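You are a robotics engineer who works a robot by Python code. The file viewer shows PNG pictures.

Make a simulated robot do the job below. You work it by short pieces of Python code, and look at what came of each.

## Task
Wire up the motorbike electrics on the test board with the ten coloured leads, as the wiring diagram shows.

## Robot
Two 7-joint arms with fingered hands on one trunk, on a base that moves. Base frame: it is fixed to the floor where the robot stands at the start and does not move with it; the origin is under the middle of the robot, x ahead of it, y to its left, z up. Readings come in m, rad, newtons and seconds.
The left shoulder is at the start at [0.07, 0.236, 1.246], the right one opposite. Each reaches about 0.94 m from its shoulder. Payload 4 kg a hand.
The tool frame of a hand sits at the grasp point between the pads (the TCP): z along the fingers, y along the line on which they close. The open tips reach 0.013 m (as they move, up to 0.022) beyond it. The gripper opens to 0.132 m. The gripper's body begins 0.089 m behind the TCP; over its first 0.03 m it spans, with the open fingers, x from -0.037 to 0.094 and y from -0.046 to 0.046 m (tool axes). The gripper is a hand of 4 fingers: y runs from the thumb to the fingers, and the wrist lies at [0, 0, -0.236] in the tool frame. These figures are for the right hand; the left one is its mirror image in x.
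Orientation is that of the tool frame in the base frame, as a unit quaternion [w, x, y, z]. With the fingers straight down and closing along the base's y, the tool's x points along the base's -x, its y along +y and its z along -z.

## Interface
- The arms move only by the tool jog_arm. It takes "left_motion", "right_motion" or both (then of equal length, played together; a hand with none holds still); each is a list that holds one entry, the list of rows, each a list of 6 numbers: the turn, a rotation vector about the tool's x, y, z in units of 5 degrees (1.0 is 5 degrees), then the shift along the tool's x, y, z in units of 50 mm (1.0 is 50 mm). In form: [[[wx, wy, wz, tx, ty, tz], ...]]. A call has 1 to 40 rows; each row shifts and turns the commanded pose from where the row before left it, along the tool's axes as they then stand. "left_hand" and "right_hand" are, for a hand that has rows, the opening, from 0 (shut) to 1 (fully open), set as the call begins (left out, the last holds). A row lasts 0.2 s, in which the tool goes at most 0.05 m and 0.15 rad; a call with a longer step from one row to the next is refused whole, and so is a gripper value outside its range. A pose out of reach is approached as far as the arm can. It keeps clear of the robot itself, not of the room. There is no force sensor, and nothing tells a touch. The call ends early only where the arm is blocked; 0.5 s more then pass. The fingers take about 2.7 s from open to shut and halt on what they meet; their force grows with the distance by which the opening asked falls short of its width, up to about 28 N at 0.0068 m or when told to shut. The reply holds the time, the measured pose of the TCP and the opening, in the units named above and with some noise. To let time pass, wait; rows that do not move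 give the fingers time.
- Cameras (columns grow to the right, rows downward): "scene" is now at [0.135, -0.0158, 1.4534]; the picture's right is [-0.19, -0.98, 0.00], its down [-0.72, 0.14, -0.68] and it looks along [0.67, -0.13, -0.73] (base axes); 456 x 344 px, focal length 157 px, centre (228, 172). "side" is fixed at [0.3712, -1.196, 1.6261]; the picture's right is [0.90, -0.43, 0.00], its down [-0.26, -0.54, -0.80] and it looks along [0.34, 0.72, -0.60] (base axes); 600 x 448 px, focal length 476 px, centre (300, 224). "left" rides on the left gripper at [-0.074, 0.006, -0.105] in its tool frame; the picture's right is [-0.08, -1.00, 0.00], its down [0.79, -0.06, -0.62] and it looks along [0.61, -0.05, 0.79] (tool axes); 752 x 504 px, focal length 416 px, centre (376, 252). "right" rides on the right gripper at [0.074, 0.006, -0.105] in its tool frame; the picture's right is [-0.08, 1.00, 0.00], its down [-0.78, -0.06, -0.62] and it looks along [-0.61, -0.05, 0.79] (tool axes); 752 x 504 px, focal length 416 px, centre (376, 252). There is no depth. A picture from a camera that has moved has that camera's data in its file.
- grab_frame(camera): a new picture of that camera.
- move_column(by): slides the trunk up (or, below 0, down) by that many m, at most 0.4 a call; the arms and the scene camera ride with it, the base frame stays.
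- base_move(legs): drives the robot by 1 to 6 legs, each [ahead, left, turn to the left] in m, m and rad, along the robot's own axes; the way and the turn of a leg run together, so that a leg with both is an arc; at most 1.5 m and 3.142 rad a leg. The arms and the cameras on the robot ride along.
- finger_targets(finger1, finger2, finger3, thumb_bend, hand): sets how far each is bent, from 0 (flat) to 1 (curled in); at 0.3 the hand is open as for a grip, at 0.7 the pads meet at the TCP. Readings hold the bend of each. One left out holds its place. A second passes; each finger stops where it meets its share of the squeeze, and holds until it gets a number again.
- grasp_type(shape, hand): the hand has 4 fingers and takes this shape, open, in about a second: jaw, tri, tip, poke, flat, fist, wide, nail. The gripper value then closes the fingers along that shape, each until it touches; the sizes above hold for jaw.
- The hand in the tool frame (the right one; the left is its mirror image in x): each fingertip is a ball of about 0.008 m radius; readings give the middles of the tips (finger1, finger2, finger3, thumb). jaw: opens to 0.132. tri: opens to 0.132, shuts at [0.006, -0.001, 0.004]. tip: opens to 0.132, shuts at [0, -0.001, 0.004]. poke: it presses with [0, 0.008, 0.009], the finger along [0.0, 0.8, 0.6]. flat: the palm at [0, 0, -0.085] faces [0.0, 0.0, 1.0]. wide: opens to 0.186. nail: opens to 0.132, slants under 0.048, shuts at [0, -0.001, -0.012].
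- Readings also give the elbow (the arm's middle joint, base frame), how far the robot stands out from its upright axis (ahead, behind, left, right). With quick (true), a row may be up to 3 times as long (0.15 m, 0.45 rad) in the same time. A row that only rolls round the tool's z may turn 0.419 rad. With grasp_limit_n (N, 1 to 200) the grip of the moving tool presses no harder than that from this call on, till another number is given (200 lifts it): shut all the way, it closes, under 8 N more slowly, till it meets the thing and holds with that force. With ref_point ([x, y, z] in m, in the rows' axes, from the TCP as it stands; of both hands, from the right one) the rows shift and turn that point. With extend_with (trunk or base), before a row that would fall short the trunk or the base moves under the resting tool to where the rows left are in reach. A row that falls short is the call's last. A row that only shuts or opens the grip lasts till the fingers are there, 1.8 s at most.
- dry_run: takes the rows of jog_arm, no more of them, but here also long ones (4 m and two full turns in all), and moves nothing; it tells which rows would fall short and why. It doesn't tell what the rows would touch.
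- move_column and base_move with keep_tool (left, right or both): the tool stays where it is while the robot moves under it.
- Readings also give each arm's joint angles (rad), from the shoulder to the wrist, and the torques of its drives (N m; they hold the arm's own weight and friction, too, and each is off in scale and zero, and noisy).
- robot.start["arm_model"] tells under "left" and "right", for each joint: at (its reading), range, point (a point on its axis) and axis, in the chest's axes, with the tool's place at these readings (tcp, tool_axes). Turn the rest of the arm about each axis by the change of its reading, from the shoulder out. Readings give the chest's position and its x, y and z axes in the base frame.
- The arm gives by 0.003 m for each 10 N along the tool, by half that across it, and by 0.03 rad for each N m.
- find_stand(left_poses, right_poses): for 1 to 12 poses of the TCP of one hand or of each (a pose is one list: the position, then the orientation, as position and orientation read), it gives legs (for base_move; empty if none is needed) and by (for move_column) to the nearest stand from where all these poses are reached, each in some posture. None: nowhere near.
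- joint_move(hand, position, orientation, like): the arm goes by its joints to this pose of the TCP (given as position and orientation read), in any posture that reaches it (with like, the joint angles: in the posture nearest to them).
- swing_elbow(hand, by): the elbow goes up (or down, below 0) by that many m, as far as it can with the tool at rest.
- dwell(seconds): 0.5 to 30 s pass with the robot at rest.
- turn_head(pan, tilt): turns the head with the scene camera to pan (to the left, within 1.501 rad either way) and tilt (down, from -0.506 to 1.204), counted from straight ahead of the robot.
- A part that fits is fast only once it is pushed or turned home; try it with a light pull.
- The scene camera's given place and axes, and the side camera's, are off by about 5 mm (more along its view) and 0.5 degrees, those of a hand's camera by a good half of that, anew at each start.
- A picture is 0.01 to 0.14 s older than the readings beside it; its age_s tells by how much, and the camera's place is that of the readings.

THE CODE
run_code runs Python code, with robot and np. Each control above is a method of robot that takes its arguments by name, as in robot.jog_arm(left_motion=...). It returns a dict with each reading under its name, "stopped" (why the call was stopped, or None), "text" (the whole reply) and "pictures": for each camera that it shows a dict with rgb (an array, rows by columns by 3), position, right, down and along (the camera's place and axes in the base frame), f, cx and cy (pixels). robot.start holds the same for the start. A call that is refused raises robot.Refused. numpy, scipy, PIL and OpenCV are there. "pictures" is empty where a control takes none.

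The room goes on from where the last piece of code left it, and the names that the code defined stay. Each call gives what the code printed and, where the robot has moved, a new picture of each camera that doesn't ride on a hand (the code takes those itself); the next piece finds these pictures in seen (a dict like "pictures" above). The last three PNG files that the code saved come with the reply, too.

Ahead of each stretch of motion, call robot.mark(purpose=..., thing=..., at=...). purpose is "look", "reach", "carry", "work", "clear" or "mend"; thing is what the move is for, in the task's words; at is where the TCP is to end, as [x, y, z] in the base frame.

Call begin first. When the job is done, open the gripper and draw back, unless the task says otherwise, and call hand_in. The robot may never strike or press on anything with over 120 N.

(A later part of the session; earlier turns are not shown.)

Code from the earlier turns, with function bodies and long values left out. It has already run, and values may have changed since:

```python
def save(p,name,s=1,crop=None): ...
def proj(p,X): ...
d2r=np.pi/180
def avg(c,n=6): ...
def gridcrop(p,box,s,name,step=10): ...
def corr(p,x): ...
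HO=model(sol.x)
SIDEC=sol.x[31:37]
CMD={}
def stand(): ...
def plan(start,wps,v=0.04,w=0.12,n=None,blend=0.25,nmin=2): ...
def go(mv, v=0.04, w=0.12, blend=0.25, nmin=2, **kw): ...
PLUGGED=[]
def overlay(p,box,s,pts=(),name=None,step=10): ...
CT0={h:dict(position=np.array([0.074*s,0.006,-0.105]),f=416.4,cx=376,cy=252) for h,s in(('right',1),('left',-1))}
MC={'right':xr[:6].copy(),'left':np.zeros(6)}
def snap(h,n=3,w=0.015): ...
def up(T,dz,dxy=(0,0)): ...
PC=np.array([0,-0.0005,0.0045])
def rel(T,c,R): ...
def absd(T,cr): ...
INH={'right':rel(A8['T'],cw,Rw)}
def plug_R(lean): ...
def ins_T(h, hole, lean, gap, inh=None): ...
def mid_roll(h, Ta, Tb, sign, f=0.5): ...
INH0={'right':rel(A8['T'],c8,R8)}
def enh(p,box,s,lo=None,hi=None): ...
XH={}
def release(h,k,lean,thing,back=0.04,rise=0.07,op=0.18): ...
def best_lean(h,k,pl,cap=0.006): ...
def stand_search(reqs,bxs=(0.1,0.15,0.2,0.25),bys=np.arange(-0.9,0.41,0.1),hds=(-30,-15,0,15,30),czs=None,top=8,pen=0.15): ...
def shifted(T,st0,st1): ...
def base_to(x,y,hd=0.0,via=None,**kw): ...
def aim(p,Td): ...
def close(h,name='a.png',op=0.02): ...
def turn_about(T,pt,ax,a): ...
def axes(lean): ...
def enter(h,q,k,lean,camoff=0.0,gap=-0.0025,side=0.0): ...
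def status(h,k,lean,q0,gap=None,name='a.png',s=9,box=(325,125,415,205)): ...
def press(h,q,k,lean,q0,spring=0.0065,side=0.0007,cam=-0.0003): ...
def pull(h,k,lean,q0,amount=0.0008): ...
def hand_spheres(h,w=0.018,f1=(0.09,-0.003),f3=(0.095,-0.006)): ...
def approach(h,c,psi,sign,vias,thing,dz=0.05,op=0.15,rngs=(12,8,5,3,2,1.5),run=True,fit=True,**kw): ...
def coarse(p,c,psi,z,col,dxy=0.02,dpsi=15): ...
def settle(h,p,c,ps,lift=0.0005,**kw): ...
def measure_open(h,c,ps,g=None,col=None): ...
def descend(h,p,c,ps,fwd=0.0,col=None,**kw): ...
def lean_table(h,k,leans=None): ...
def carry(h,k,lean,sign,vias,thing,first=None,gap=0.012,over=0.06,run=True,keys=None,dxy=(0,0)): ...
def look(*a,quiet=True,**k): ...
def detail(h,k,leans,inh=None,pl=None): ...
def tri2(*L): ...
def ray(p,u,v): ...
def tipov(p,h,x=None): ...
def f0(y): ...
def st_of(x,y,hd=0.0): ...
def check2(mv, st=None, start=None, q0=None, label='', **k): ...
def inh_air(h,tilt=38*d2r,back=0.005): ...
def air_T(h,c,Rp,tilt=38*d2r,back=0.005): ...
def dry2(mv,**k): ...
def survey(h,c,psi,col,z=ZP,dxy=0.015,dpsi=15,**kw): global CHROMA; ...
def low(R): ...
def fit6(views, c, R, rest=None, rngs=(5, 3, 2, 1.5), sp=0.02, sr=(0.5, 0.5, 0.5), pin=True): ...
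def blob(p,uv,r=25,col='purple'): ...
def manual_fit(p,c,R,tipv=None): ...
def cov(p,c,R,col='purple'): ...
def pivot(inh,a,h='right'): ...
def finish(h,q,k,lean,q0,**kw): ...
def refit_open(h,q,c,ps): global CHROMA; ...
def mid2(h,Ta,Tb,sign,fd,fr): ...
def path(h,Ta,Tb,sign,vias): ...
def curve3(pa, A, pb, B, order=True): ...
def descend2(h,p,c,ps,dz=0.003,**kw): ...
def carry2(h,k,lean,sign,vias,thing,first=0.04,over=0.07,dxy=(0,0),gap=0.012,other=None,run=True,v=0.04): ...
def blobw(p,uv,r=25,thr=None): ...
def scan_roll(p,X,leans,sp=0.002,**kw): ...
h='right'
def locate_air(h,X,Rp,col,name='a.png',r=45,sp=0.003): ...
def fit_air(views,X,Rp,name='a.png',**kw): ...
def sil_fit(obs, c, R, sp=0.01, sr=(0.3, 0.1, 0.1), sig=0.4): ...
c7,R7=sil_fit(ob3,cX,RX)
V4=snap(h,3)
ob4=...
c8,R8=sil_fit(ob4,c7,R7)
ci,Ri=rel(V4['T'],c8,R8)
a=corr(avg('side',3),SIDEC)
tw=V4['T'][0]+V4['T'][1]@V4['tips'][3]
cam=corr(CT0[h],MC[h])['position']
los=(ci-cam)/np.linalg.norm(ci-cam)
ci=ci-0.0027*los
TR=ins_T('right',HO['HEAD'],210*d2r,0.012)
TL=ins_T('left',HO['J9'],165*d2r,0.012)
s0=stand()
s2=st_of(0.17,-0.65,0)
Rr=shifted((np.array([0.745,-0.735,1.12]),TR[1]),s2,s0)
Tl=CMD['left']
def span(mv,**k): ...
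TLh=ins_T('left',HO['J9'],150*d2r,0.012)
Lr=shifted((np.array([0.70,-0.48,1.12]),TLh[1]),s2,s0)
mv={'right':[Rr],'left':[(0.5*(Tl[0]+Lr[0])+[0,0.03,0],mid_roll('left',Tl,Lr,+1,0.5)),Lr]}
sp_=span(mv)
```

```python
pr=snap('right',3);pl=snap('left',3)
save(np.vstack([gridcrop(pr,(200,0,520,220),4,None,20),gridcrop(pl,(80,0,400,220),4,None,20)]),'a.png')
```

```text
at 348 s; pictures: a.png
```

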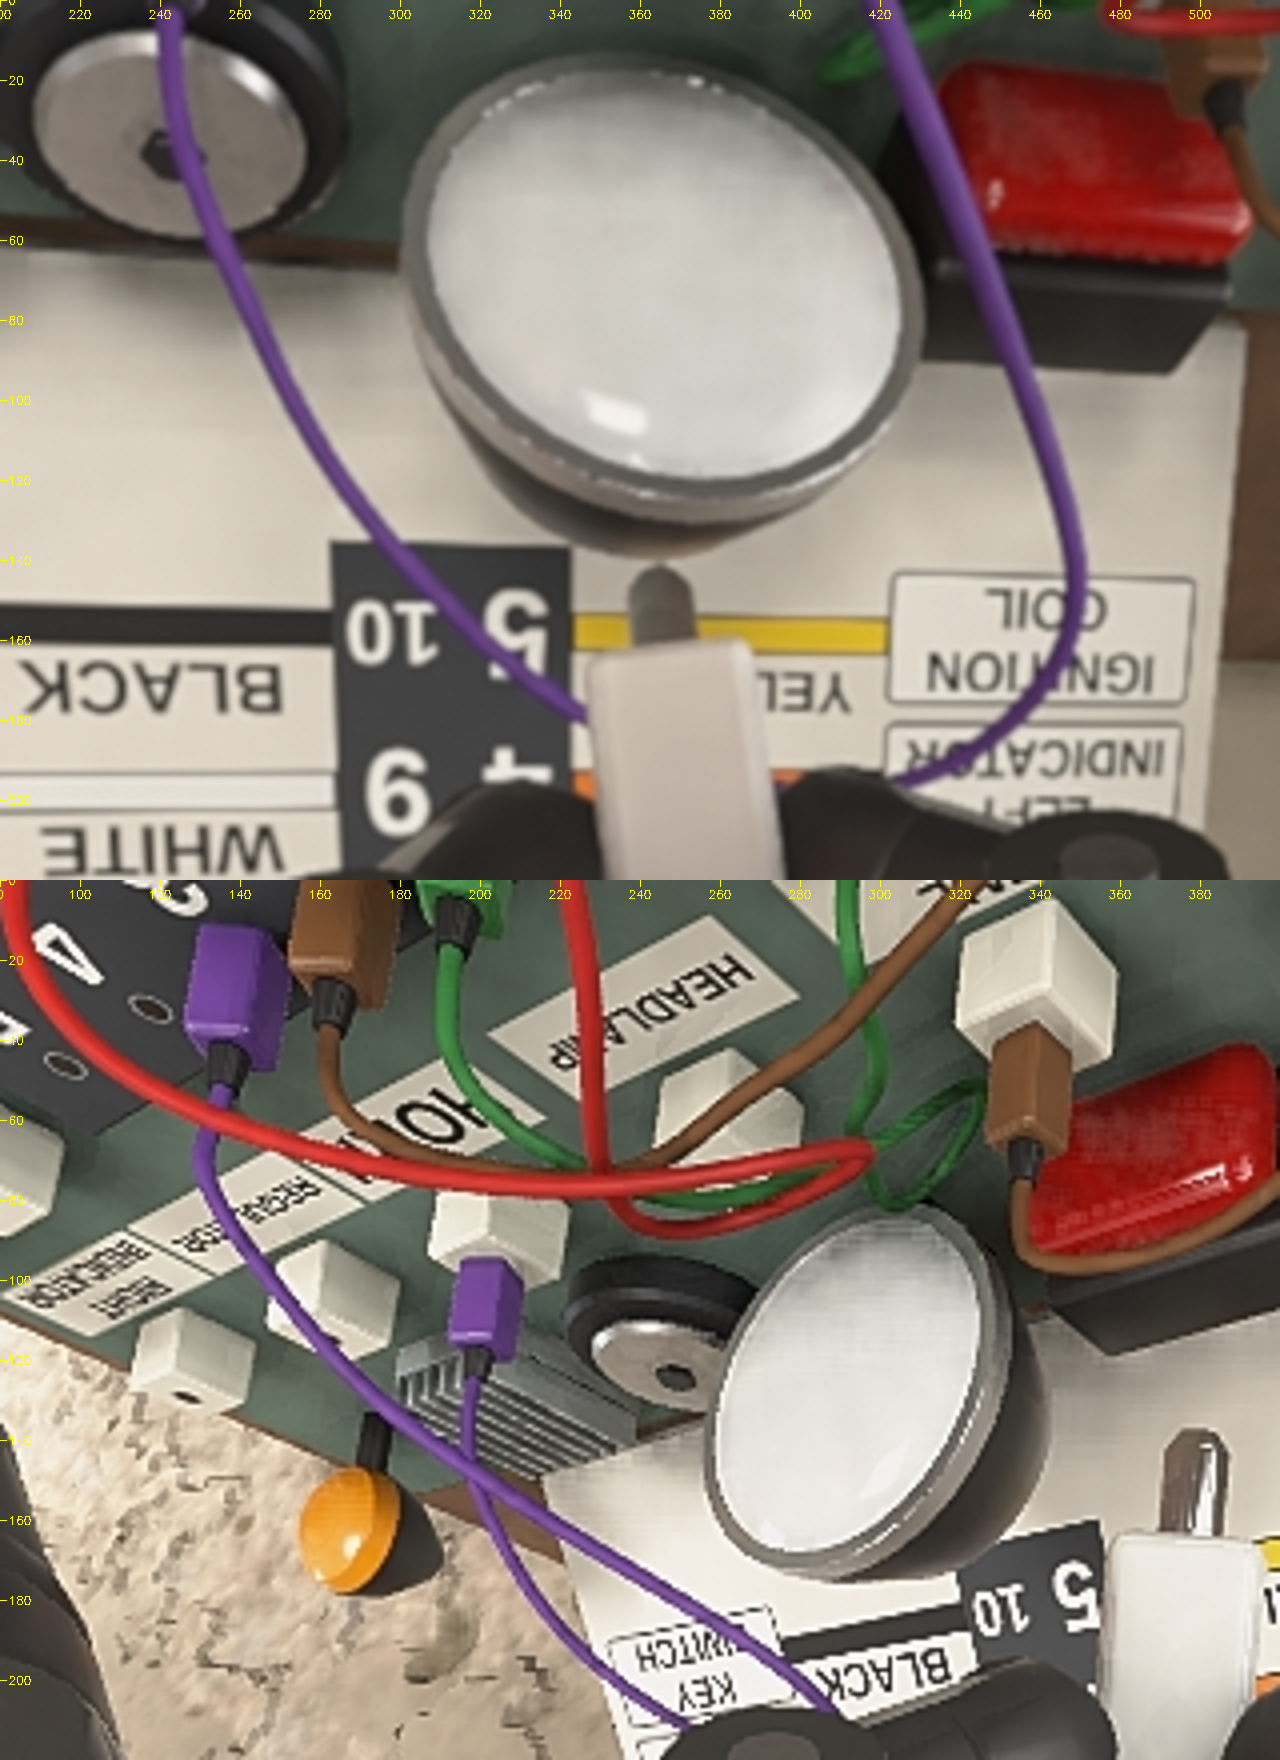

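```python
o1=curve3(pr,[(421,0),(437,45),(455,90),(468,140),(462,170),(430,194)],pl,[(135,55),(131,72),(145,98),(175,130),(215,157),(255,182),(288,207),(310,225),(325,240)])
o2=curve3(pr,[(243,10),(250,55),(275,105),(305,145),(345,178)],pl,[(199,125),(197,140),(205,165),(225,192),(252,212),(280,232),(310,245)])
PUR=np.array([HO['J3']+[0,0,0.036]]+[x[0] for x in o1]+[x[0] for x in o2[::-1]]+[HO['HORN']+[0,0,0.036]]);print(PUR)
def cordclear(h,T,Pn):
    S=hand_spheres(h,0.012,(0.093,-0.004),(0.093,-0.004));X=S[:,:3]@T[1].T+T[0];Pd=np.concatenate([np.linspace(Pn[i],Pn[i+1],6) for i in range(len(Pn)-1)])
    D=np.linalg.norm(X[:,None]-Pd[None],axis=2)-S[:,3:4]-0.002;i,j=np.unravel_index(D.argmin(),D.shape);return round(D.min()*1000),np.round(S[i,:3],3),np.round(Pd[j],3)
for le in(200,210,220):
    T=ins_T('right',HO['HEAD'],le*d2r,-0.01)
    for dz,db in((0,0),(0.022,0),(0.05,0.015),(0.09,0.04),(0.13,0.07)):print(le,dz,cordclear('right',(T[0]+[0,0,dz]+db*plug_R(le*d2r)[:,2],T[1]),PUR))
```

```text
(421, 0) [[0.762, -0.684, 1.005]] 1.5
(437, 45) [[0.776, -0.671, 1.015]] 0.8
(455, 90) [[0.792, -0.655, 1.026]] 0.5
(468, 140) [[0.817, -0.637, 1.04]] 0.4
(462, 170) [[0.837, -0.631, 1.048]] 0.8
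(430, 194) [[0.87, -0.639, 1.049]] 0.9
(243, 10) [[0.836, -0.759, 0.95]] 0.5
(250, 55) [[0.841, -0.756, 0.977]] 0.9
(275, 105) [[0.851, -0.742, 1.002]] 1.1
(305, 145) [[0.861, -0.724, 1.022]] 0.6
(345, 178) [[0.871, -0.698, 1.04]] 1.0
[[ 0.7376 -0.708   0.952 ]
 [ 0.762  -0.684   1.005 ]
 [ 0.776  -0.671   1.015 ]
 [ 0.792  -0.655   1.026 ]
 [ 0.817  -0.637   1.04  ]
 [ 0.837  -0.631   1.048 ]
 [ 0.87   -0.639   1.049 ]
 [ 0.871  -0.698   1.04  ]
 [ 0.861  -0.724   1.022 ]
 [ 0.851  -0.742   1.002 ]
 [ 0.841  -0.756   0.977 ]
 [ 0.836  -0.759   0.95  ]
 [ 0.8356 -0.7574  0.952 ]]
200 0 (-12, array([-0.023,  0.028, -0.09 ]), array([ 0.792, -0.655,  1.026]))
200 0.022 (-6, array([-0.023,  0.04 , -0.074]), array([ 0.802, -0.648,  1.032]))
200 0.05 (1, array([ 0.   ,  0.04 , -0.036]), array([ 0.792, -0.655,  1.026]))
200 0.09 (1, array([ 0.   ,  0.016, -0.001]), array([ 0.786, -0.661,  1.022]))
200 0.13 (41, array([0.   , 0.012, 0.005]), array([ 0.779, -0.668,  1.017]))
210 0 (-9, array([-0.023,  0.028, -0.09 ]), array([ 0.786, -0.661,  1.022]))
210 0.022 (-6, array([-0.023,  0.04 , -0.074]), array([ 0.797, -0.651,  1.029]))
210 0.05 (-4, array([ 0.   ,  0.04 , -0.036]), array([ 0.789, -0.658,  1.024]))
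210 0.09 (6, array([ 0.   ,  0.021, -0.006]), array([ 0.782, -0.665,  1.019]))
210 0.13 (45, array([0.   , 0.012, 0.005]), array([ 0.776, -0.671,  1.015]))
220 0 (-13, array([ 0.  ,  0.03, -0.09]), array([ 0.77 , -0.676,  1.011]))
220 0.022 (-9, array([ 0.   ,  0.038, -0.067]), array([ 0.779, -0.668,  1.017]))
220 0.05 (-9, array([ 0.   ,  0.04 , -0.036]), array([ 0.782, -0.665,  1.019]))
220 0.09 (12, array([ 0.   ,  0.021, -0.006]), array([ 0.779, -0.668,  1.017]))
220 0.13 (50, array([0.   , 0.012, 0.005]), array([ 0.776, -0.671,  1.015]))
at 348 s; pictures: none, as the robot has not moved
```

```python
h='right';K='HEAD';lean=208*d2r;hv=plug_R(lean)[:,2]
T=ins_T(h,HO[K],lean,0.012);mv={h:[(T[0]+0.04*hv+[0,0,0.07],T[1]),(T[0]+0.008*hv+[0,0,0.02],T[1]),T]};check2(mv);span(mv)
if dry2({h:mv[h]+[up(T,-0.028)]}):
    go(mv,v=0.025,w=0.14);CHROMA=False;B1=look(h,K,srch=0.006)
```

```text
right 7 rows err 0.0000 margin 0.32 room 0.031 head @5 end 0.023 rTAIL q [ 1.35  0.43 -1.77  1.55 -0.72 -0.57  0.61]
   arm-arm 0.088 @0 end 0.118
  span now 0.262 max 0.295 end 0.295
8 rows: every row is in reach
right 10 rows; err mm [0.3 3.6 0.8] deg [-0.08 -0.13  0.32] q [1.295, 0.452, -1.674, 1.567, -0.754, -0.618, 0.555]
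  holes
[]
  plug [-0.5 -0.5  0.   5.2 -0.   0.6] 0.31 tip-hole [ 0.4  3.9 13.3] toward cam -1.9 side -3.4 tilt [ 0.4 -0.6]
at 351 s; pictures: scene, side, a.png
```

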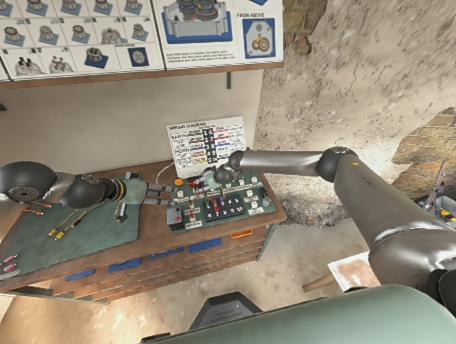

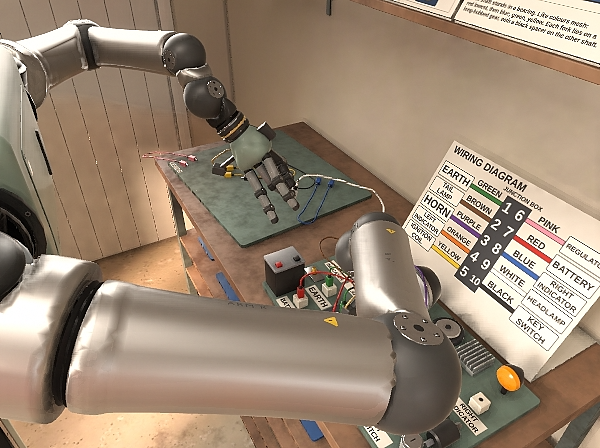

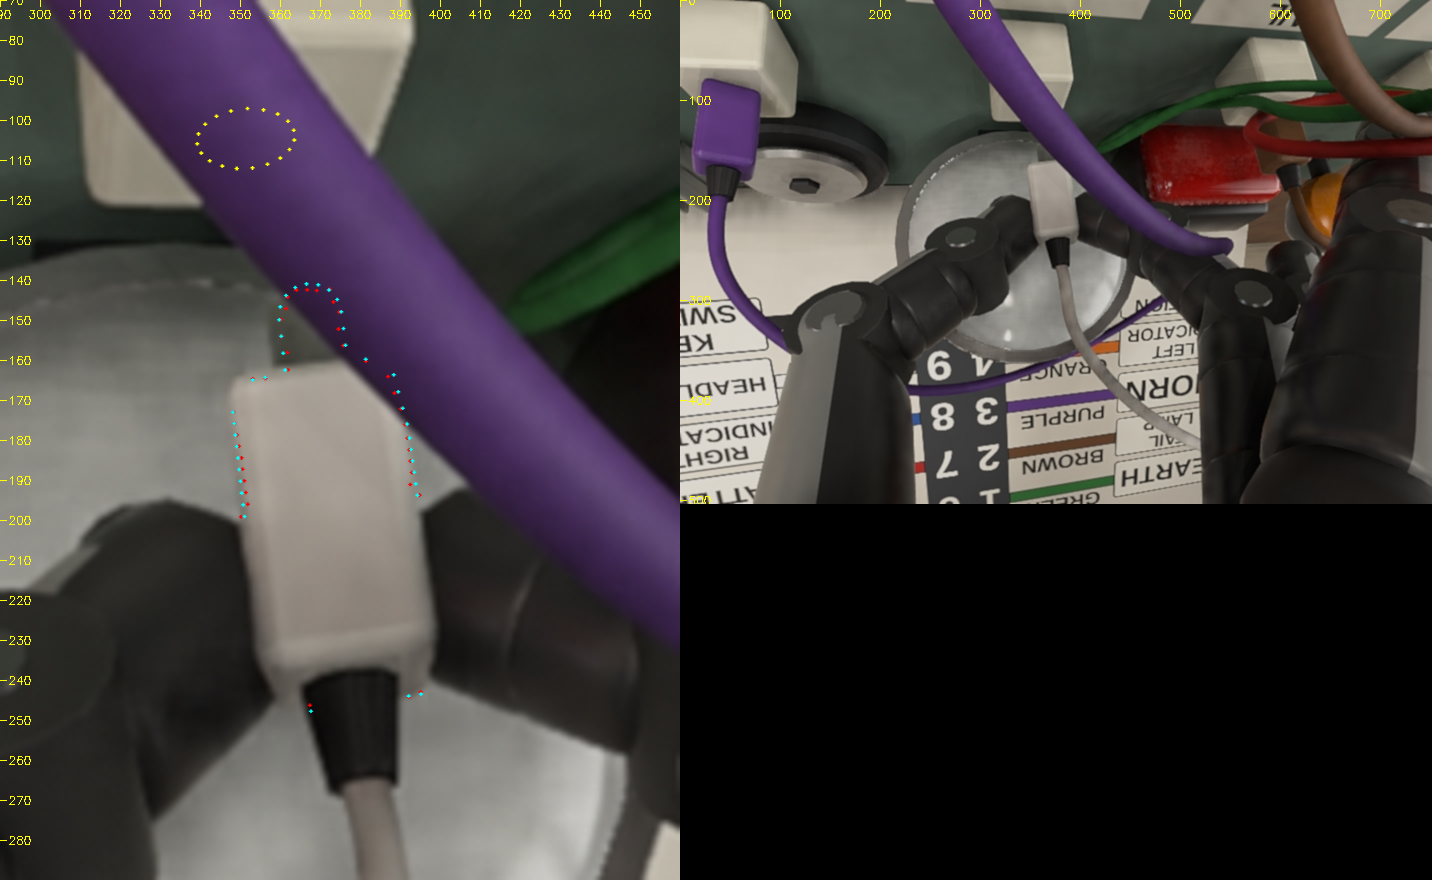

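```python
XH[h]=np.zeros(6);INH[h]=INH0[h];lean=217*d2r
T=aim(B1,ins_T(h,HO[K],lean,0.010));detail(h,K,[217],INH[h])
go({h:[T]},v=0.01,w=0.06);B1=look(h,K,srch=0.005,quiet=False)
```

```text
r HEAD 217 (np.float64(0.022), 'board') {} later: {}
right 4 rows; err mm [0.1 2.7 1.3] deg [-0.16 -0.04  0.1 ] q [1.314, 0.492, -1.717, 1.559, -0.675, -0.487, 0.393]
  holes
['HEAD']
  pnp [ 0.3 -0.   0.   0.   0.2  0.1] max res 0.0 hand moved by [-0.1  0.3  0. ]
  plug [ 0.1 -0.4  0.   5.1 -0.   0.5] 0.38 tip-hole [-0.5 -0.4 10.3] toward cam 0.6 side 0.1 tilt [ 0.1 -0.6]
at 352 s; pictures: scene, side, a.png
```

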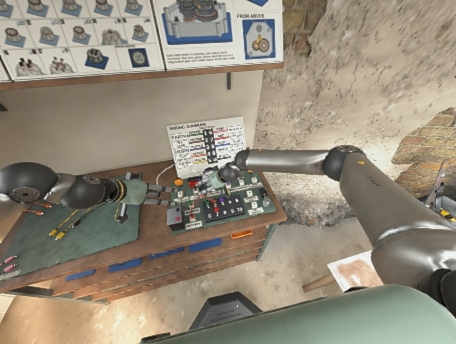

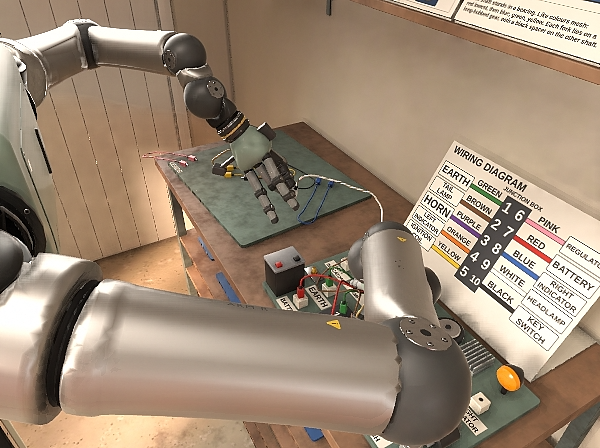

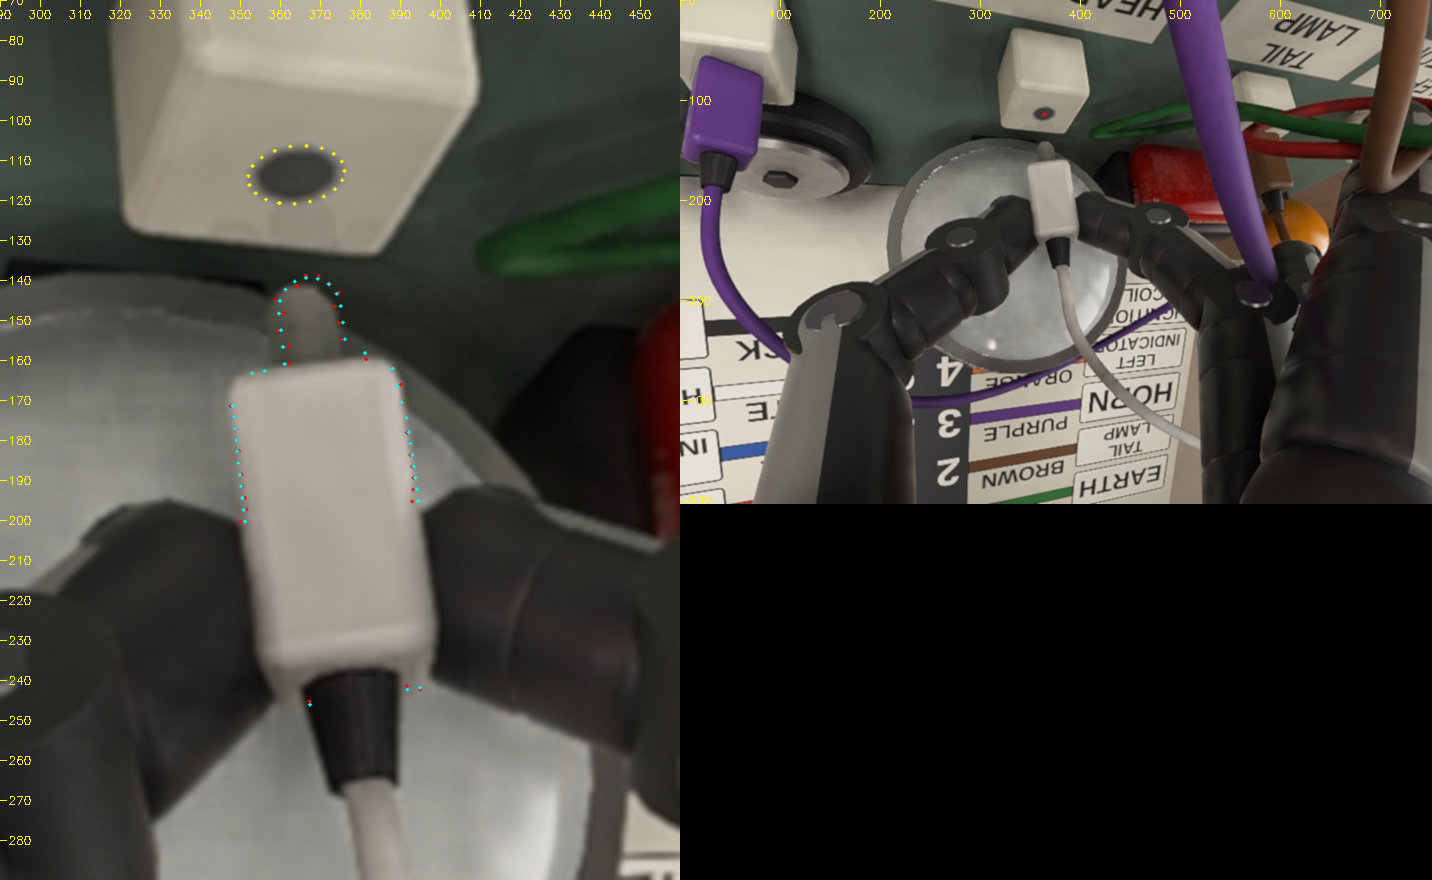

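```python
robot.mark(purpose='work',thing='white lead, plug into the headlamp socket',at=[float(x) for x in ins_T(h,HO[K],lean,-0.01)[0]])
B2=enter(h,B1,K,lean,camoff=0.0004,gap=-0.003)
```

```text
right 4 rows; err mm [-0.4  4.1  1.4] deg [-0.2  -0.14  0.03] q [1.299, 0.508, -1.738, 1.525, -0.604, -0.4, 0.271]
  holes []
  plug [-0.4 -0.8  0.   3.2 -0.   1.4] z -2.4 cam 0.2 side -0.9 tilt side 1.0 spring z 0.2 tau [19.52, 1.46, 7.37, 0.68, 0.21, -0.2, -0.15]
at 353 s; pictures: scene, side, a.png
```

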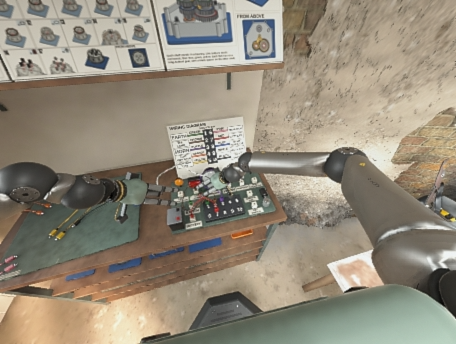

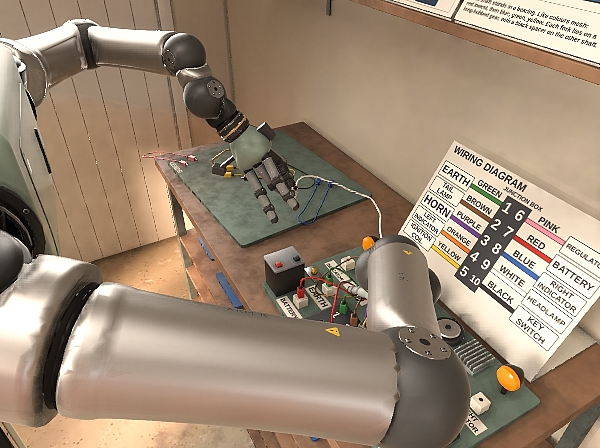

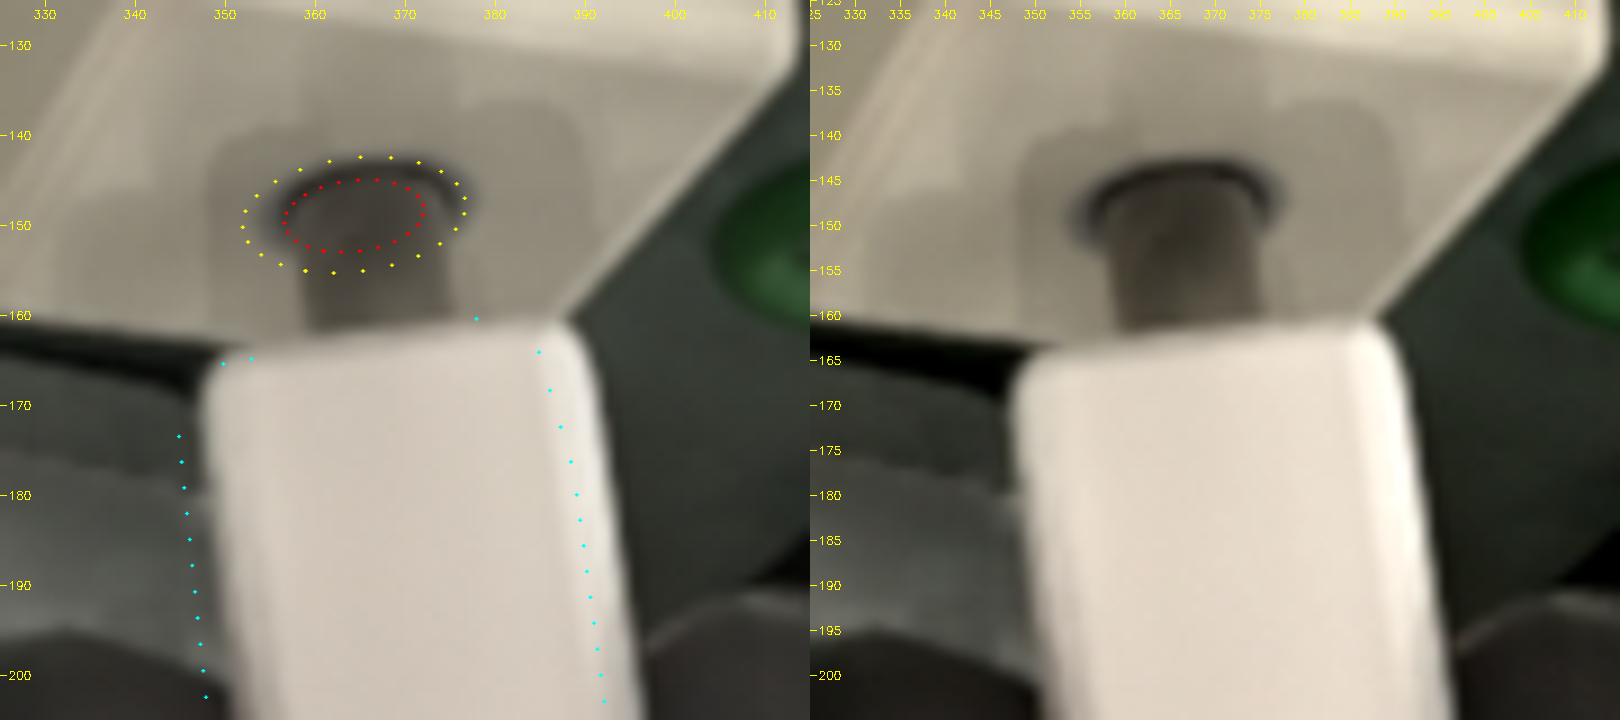

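```python
B3=finish(h,B2,K,lean,B1,side=0.0,spring=0.007,cam=0.0)
```

```text
right 7 rows; err mm [3.1 4.7 7.5] deg [ 0.28 -0.49  0.  ] q [1.279, 0.501, -1.744, 1.499, -0.574, -0.393, 0.246]
  holes []
  plug [-1.3 -1.6 -0.   1.2 -0.   1.9] z -11.0 cam -2.9 side 0.0 tilt side 1.4 spring z 6.3 tau [12.92, 2.66, 2.49, -0.73, -1.34, -0.18, -0.13]
right 4 rows; err mm [ 1.6  4.3 -0.1] deg [-0.09 -0.11  0.07] q [1.283, 0.503, -1.738, 1.506, -0.59, -0.394, 0.253]
  holes []
  plug [-0.8 -1.1 -0.   3.2  0.   0.2] z -10.4 cam -1.4 side -0.8 tilt side -0.3 spring z -1.4 tau [20.44, 2.05, 7.91, 0.71, 0.16, -0.41, -0.1]
at 356 s; pictures: scene, side, a.png
```

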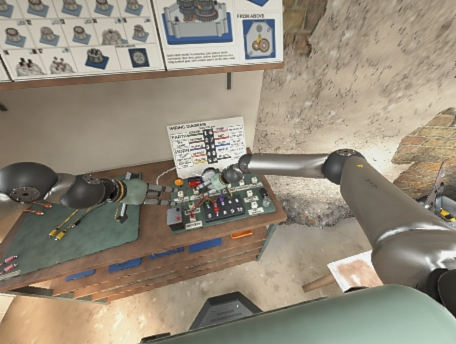

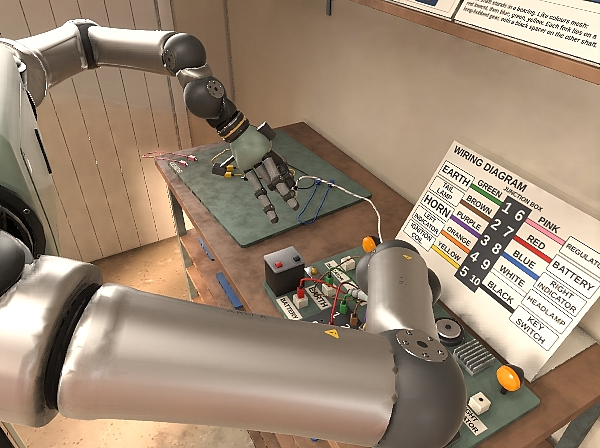

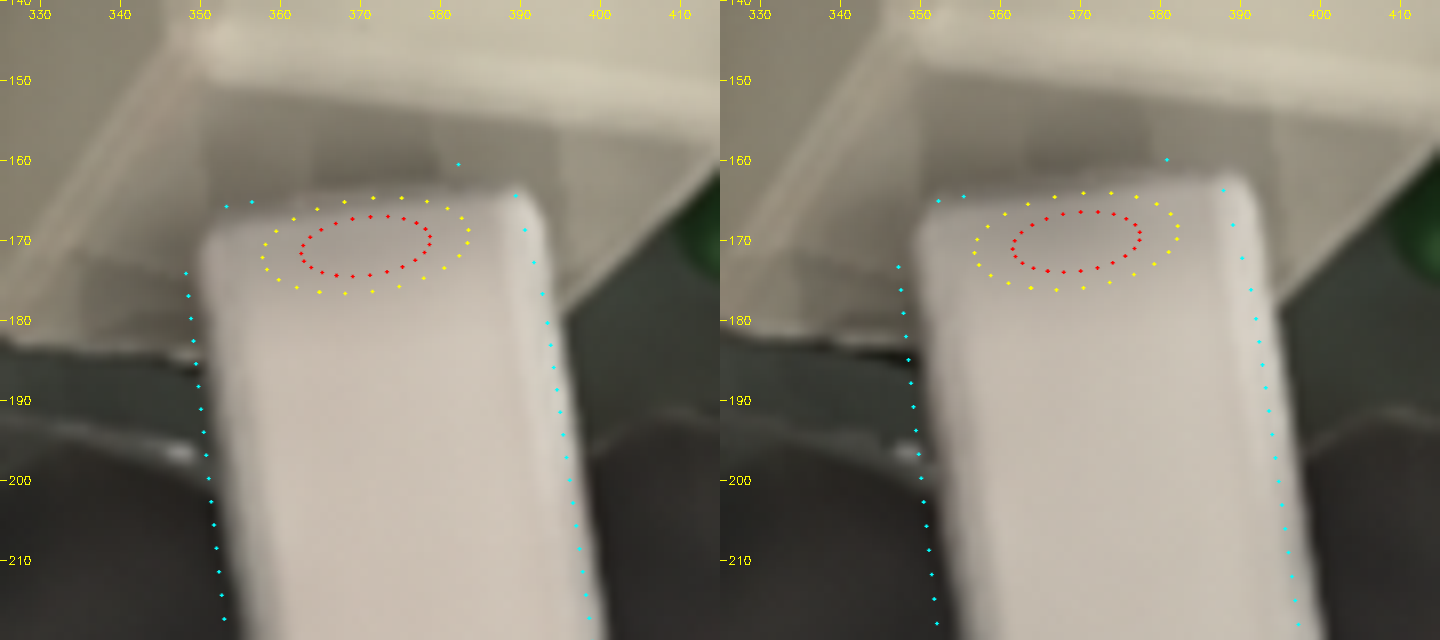

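```python
release(h,K,lean,'white lead, plug in the headlamp socket',back=0.075,rise=0.12)
pr=snap('right');pl=snap('left',4);save(pr['rgb'],'a.png');save(enh(pl,(325,120,425,275),8),'b.png')
```

```text
right 8 rows; err mm [-0.4  2.1 -1.4] deg [-0.14 -0.35  0.01] q [1.466, 0.745, -1.655, 1.939, -0.857, -0.429, 0.49]
at 360 s; pictures: scene, side, a.png, b.png
```

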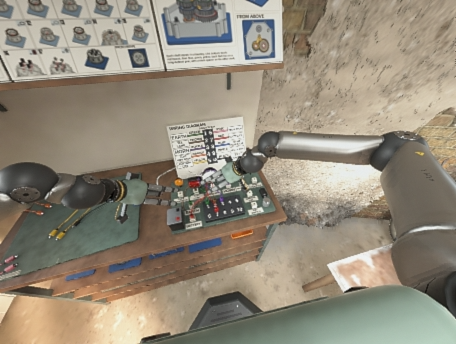

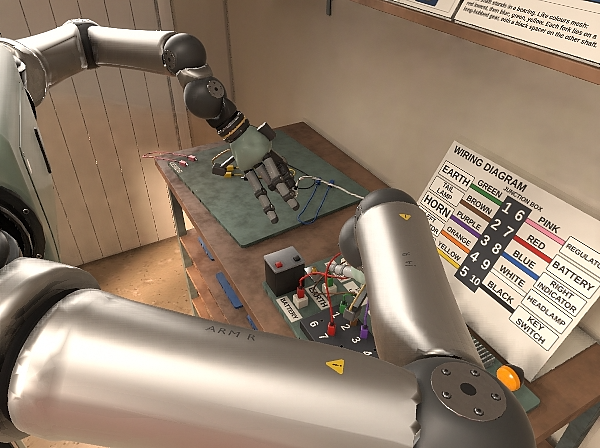

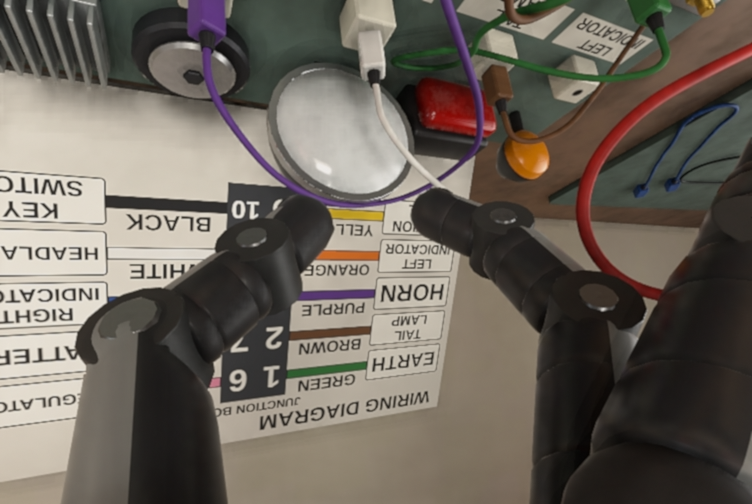

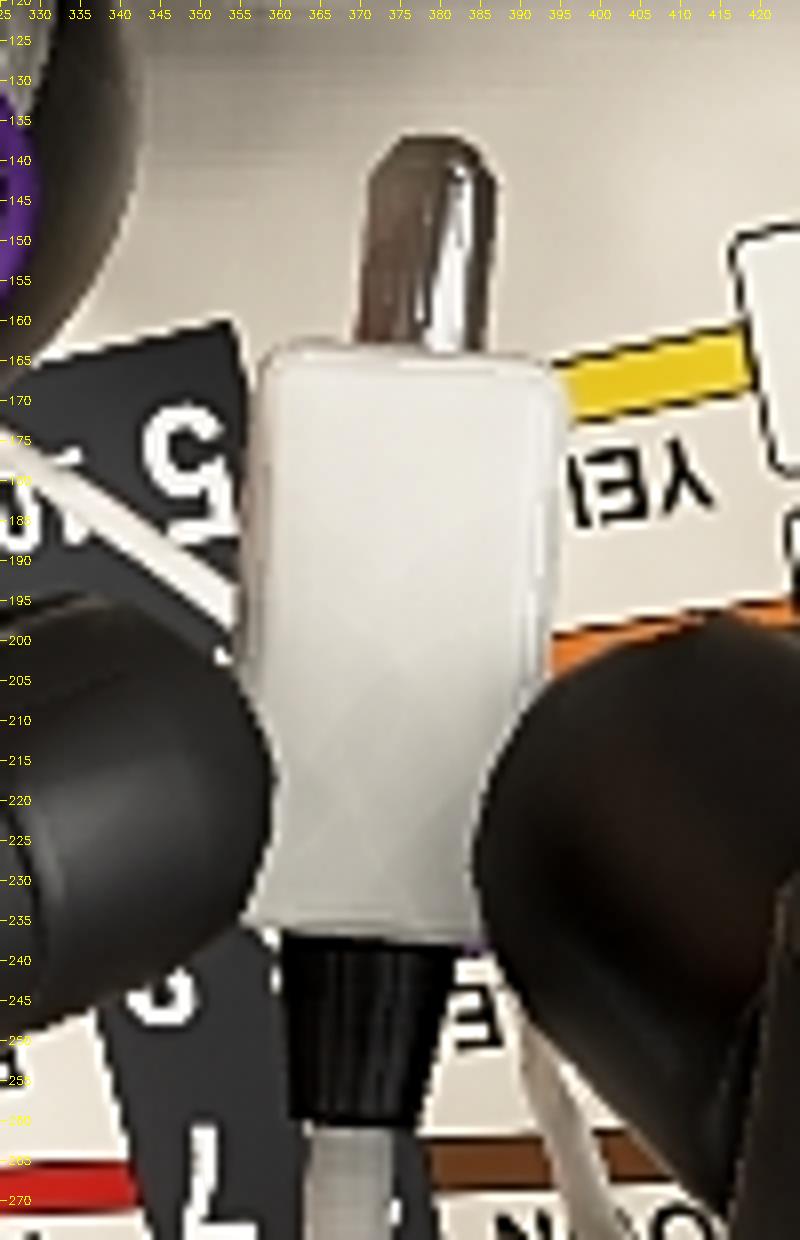

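```python
a=corr(avg('side'),SIDEC);s_=avg('scene')
tw=pr['T'][0]+pr['tips']@pr['T'][1].T;print(tw)
A=overlay(a,(280,235,400,355),8,[(proj(a,tw),(255,255,0))],None,10);B=overlay(s_,(175,140,255,220),12,[(proj(s_,tw),(255,255,0))],None,10)
save(np.hstack([A,B]),'a.png');save(pl['rgb'],'b.png')
```

```text
[[ 0.6949 -0.6466  1.0553]
 [ 0.7621 -0.7014  1.0514]
 [ 0.7265 -0.6291  1.0845]
 [ 0.7818 -0.7366  1.0498]]
at 360 s; pictures: a.png, b.png
```

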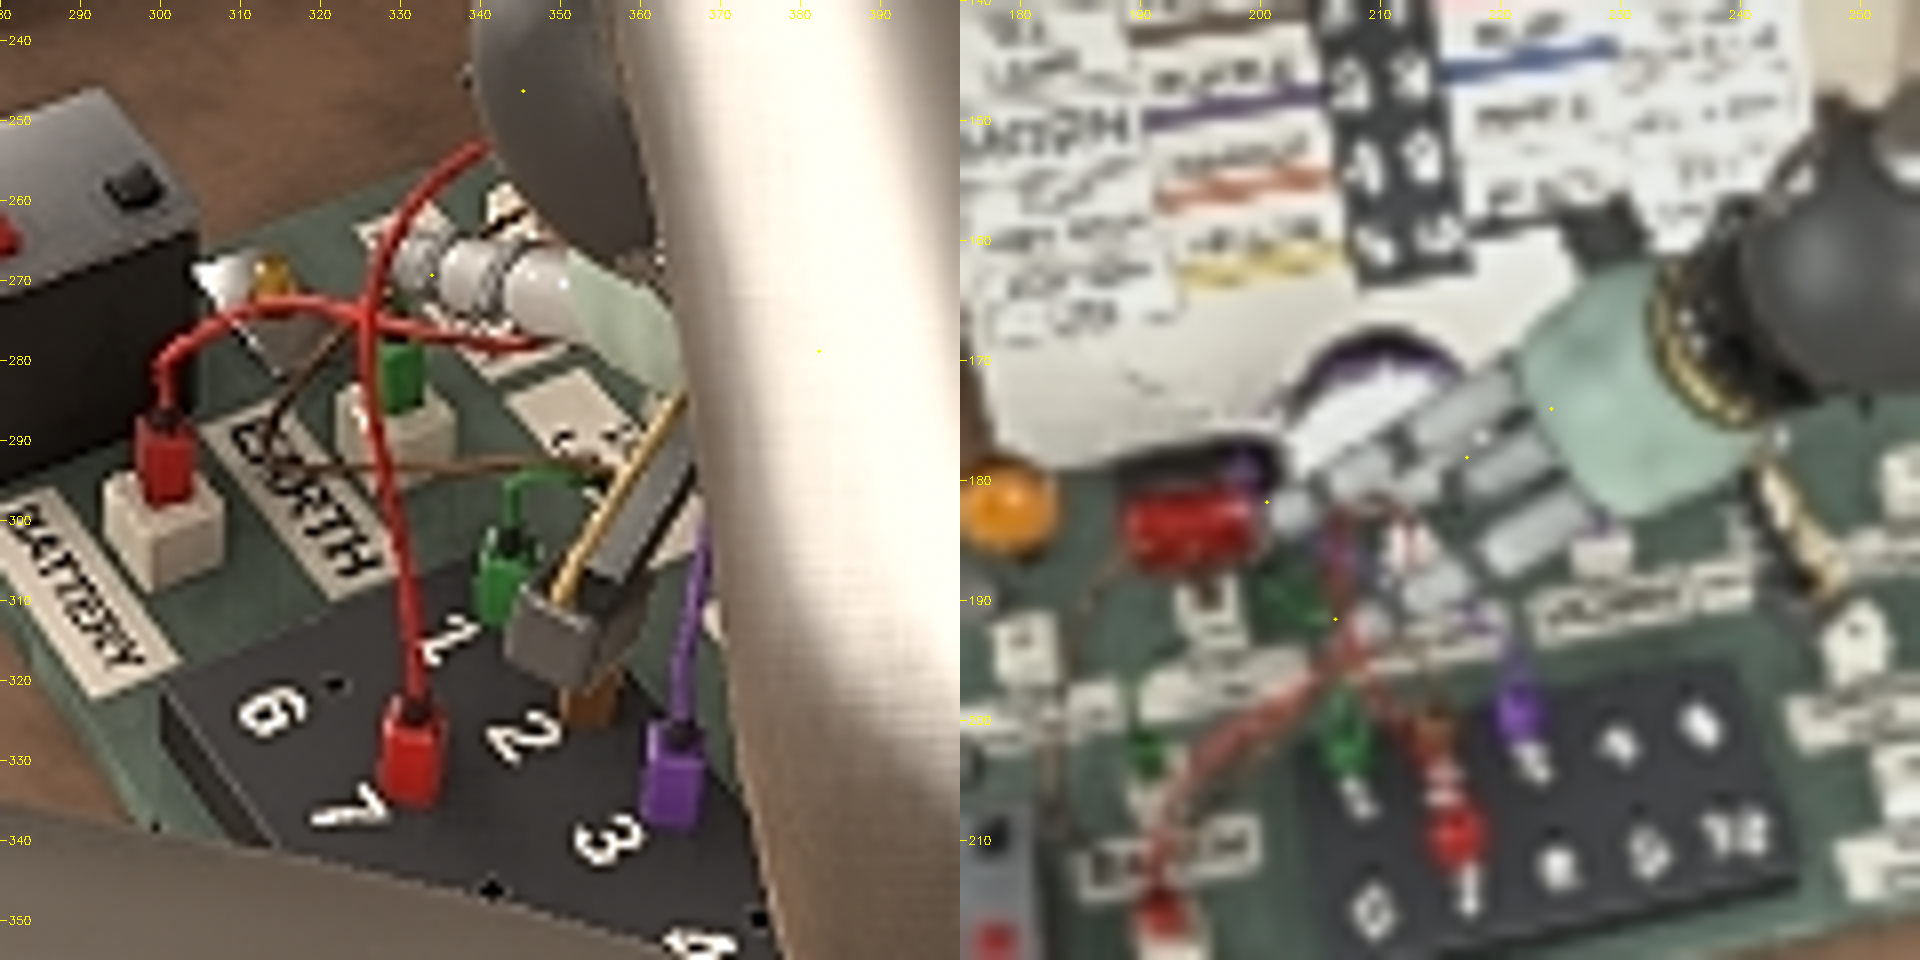

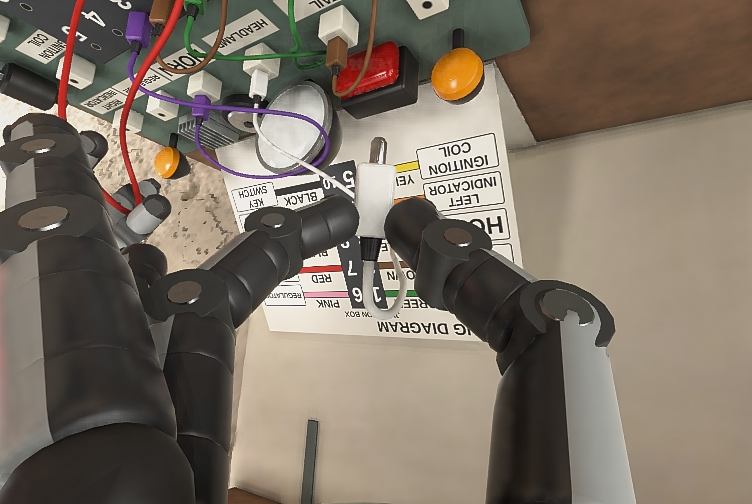

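```python
T=CMD['right'];robot.mark(purpose='clear',thing='red cord off the idle finger',at=[float(x) for x in T[0]+[0,-0.10,0.01]])
go({'right':[(T[0]+[0.0,-0.10,0.01],T[1])]},v=0.02)
a=corr(avg('side'),SIDEC);pr=snap('right');pl=snap('left',4);save(np.vstack([pr['rgb'],pl['rgb']]),'a.png')
ob=[(pl,'f',(356.9,172),177),(pl,'f',(395.7,172),-3),(pl,'f',(364,162.5),87),(pl,'p',(379,136.8),90),(pl,'p',(370,155),177),(pl,'p',(386.4,155),-3),(pl,'r',(370,237),267)]
cw,Rw=absd(pl['T'],pivot(INH['left'],14*d2r,'left'));c8,R8=sil_fit(ob,cw,Rw,sp=0.0005,sr=(0.03,0.2,0.05));ci,Ri=rel(pl['T'],c8,R8);print('pinch',Ri.T@(PC-ci)*1000,Ri[:,0],np.arctan2(-Ri[0,0],Ri[2,0])/d2r)
save(enh(pl,(325,120,425,275),6),'b.png')
```

```text
right 7 rows; err mm [ 0.2  2.5 -0.7] deg [-0.27 -0.27 -0.02] q [1.484, 1.007, -1.649, 1.979, -0.817, -0.284, 0.316]
  at [ 0.702  -0.4685  1.1082] axis [-0.206  0.13  -0.97 ] face 150.9 res [ 0.   0.2 -0.1  0.8 -0.5 -0.8  1. ] sd [0.3 0.3 0.2 1.4 1.5 0.9]
pinch [-7.3136  0.5326  4.4045] [-0.8086 -0.0123  0.5883] 53.96265328344439
at 362 s; pictures: scene, side, a.png, b.png
```

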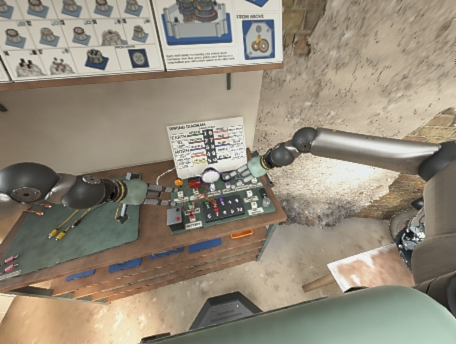

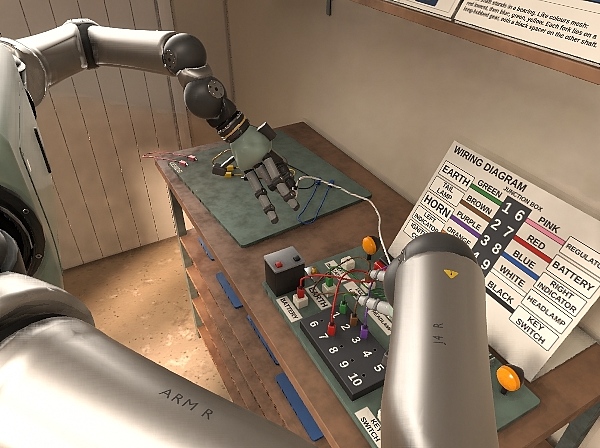

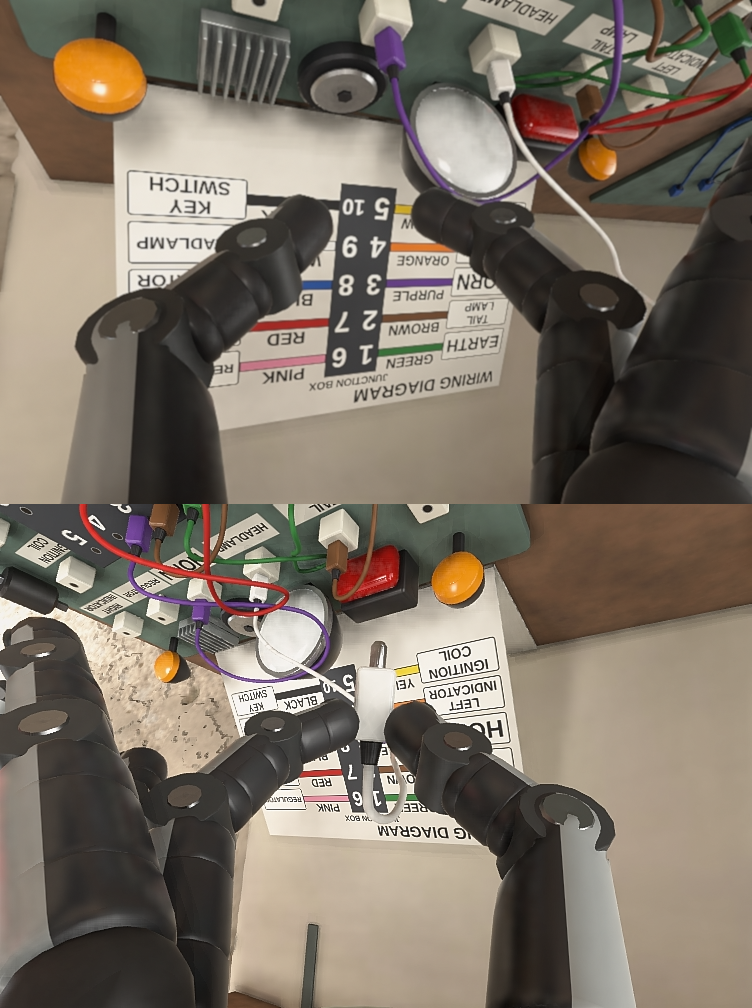

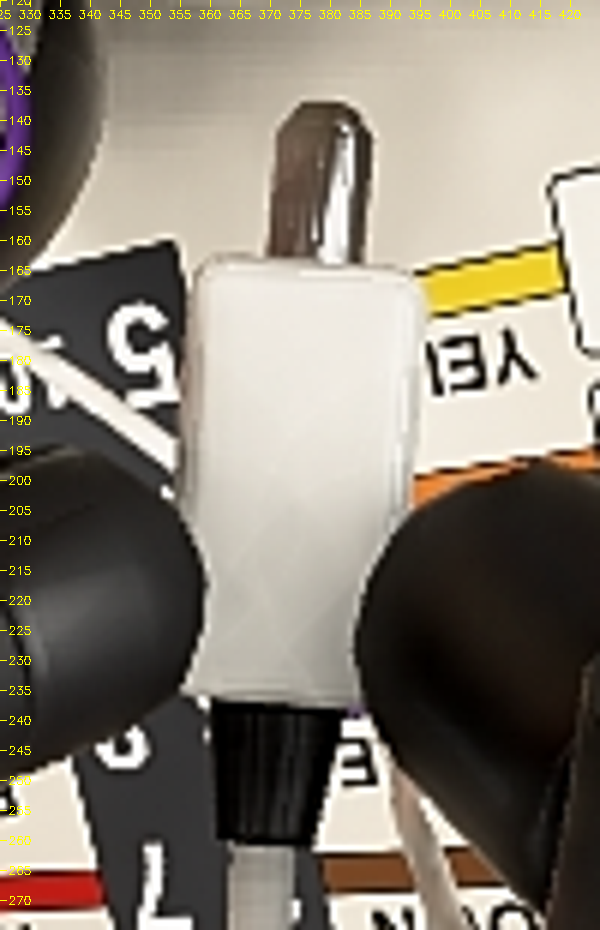

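```python
h='left';K='J9';INH0[h]=(ci,Ri);INH[h]=INH0[h];XH[h]=np.zeros(6)
detail(h,K,[140,150,160,170,180,190],INH[h]);lean=165*d2r
Tr=CMD['right'];Rw_=(np.array([0.70,-1.0,1.13]),Tr[1])
CHROMA=False
B1=carry2(h,K,lean,0,[((0.655,-0.61,1.11),0.5)],'white lead, plug to hole 9',first=None,over=0.07,dxy=(-0.025,0.0),other=[Rw_],run=False)
```

```text
l J9 140 (np.float64(0.0103), 'jbox') {'J7': 2} later: {'J8': -6}
l J9 150 (np.float64(0.0103), 'jbox') {'J7': 2} later: {'J8': -8}
l J9 160 (np.float64(0.0044), 'jbox') {} later: {'J8': -8}
l J9 170 (np.float64(0.0021), 'jbox') {} later: {'J8': -8}
l J9 180 (np.float64(0.0052), 'jbox') {} later: {'J8': -5, 'J10': 0}
l J9 190 (np.float64(0.0035), 'sKEY') {} later: {'J8': 0, 'J10': -4}
 left 11 rows err 0.0000 margin 0.11 room 0.035 rJ7 @9 end 0.023 rJ7 q [ 1.46 -0.02 -2.16  1.83 -0.84 -1.18  1.37]
 right 11 rows err 0.0000 margin 0.44 room 0.132 rJ3 @1 end 0.187 key q [ 1.58  1.51 -1.56  2.06 -0.95  0.06  0.05]
   arm-arm 0.071 @7 end 0.156
11 rows: every row is in reach
at 362 s; pictures: scene, side
```

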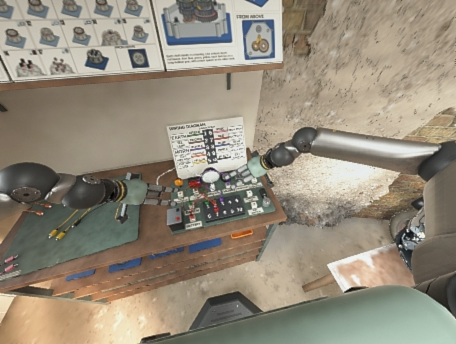

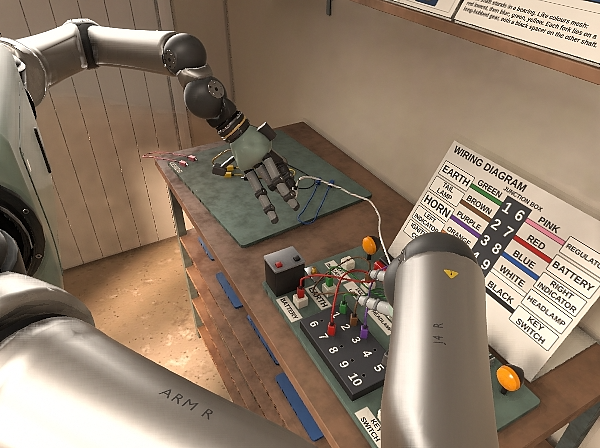

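```python
lean=176*d2r
B1=carry2(h,K,lean,0,[((0.655,-0.61,1.11),0.5)],'white lead, plug to hole 9',first=None,over=0.07,dxy=(-0.02,0.0),other=[Rw_],v=0.035)
```

```text
left 11 rows err 0.0000 margin 0.03 room 0.039 rJ7 @9 end 0.029 rJ7 q [ 1.47 -0.27 -2.19  1.67 -1.35 -1.05  2.04]
 right 11 rows err 0.0000 margin 0.44 room 0.132 rJ3 @1 end 0.187 key q [ 1.58  1.51 -1.56  2.06 -0.95  0.06  0.05]
   arm-arm 0.066 @7 end 0.155
11 rows: every row is in reach
left 13 rows; err mm [2.8 2.3 0.8] deg [-0.12 -0.08  0.15] q [1.518, -0.284, -2.222, 1.698, -1.344, -1.023, 2.086]
right 13 rows; err mm [-1.2  3.2 -2. ] deg [-0.06 -0.21  0.05] q [1.583, 1.518, -1.553, 2.094, -0.953, 0.045, 0.068]
  holes
['REG', 'COIL', 'KEY', 'J5', 'J8', 'J9', 'J10']
  pnp [-0.1 -0.2 -0.  -0.8  2.1  4. ] max res 0.32 hand moved by [ 0.   0.2 -0.1]
  plug [-0.5  0.1 -0.   0.3  0.   0.1] 0.53 tip-hole [ 2.8  2.5 13.2] toward cam -2.6 side -2.7 tilt [ 0.2 -0. ]
at 366 s; pictures: scene, side, a.png
```

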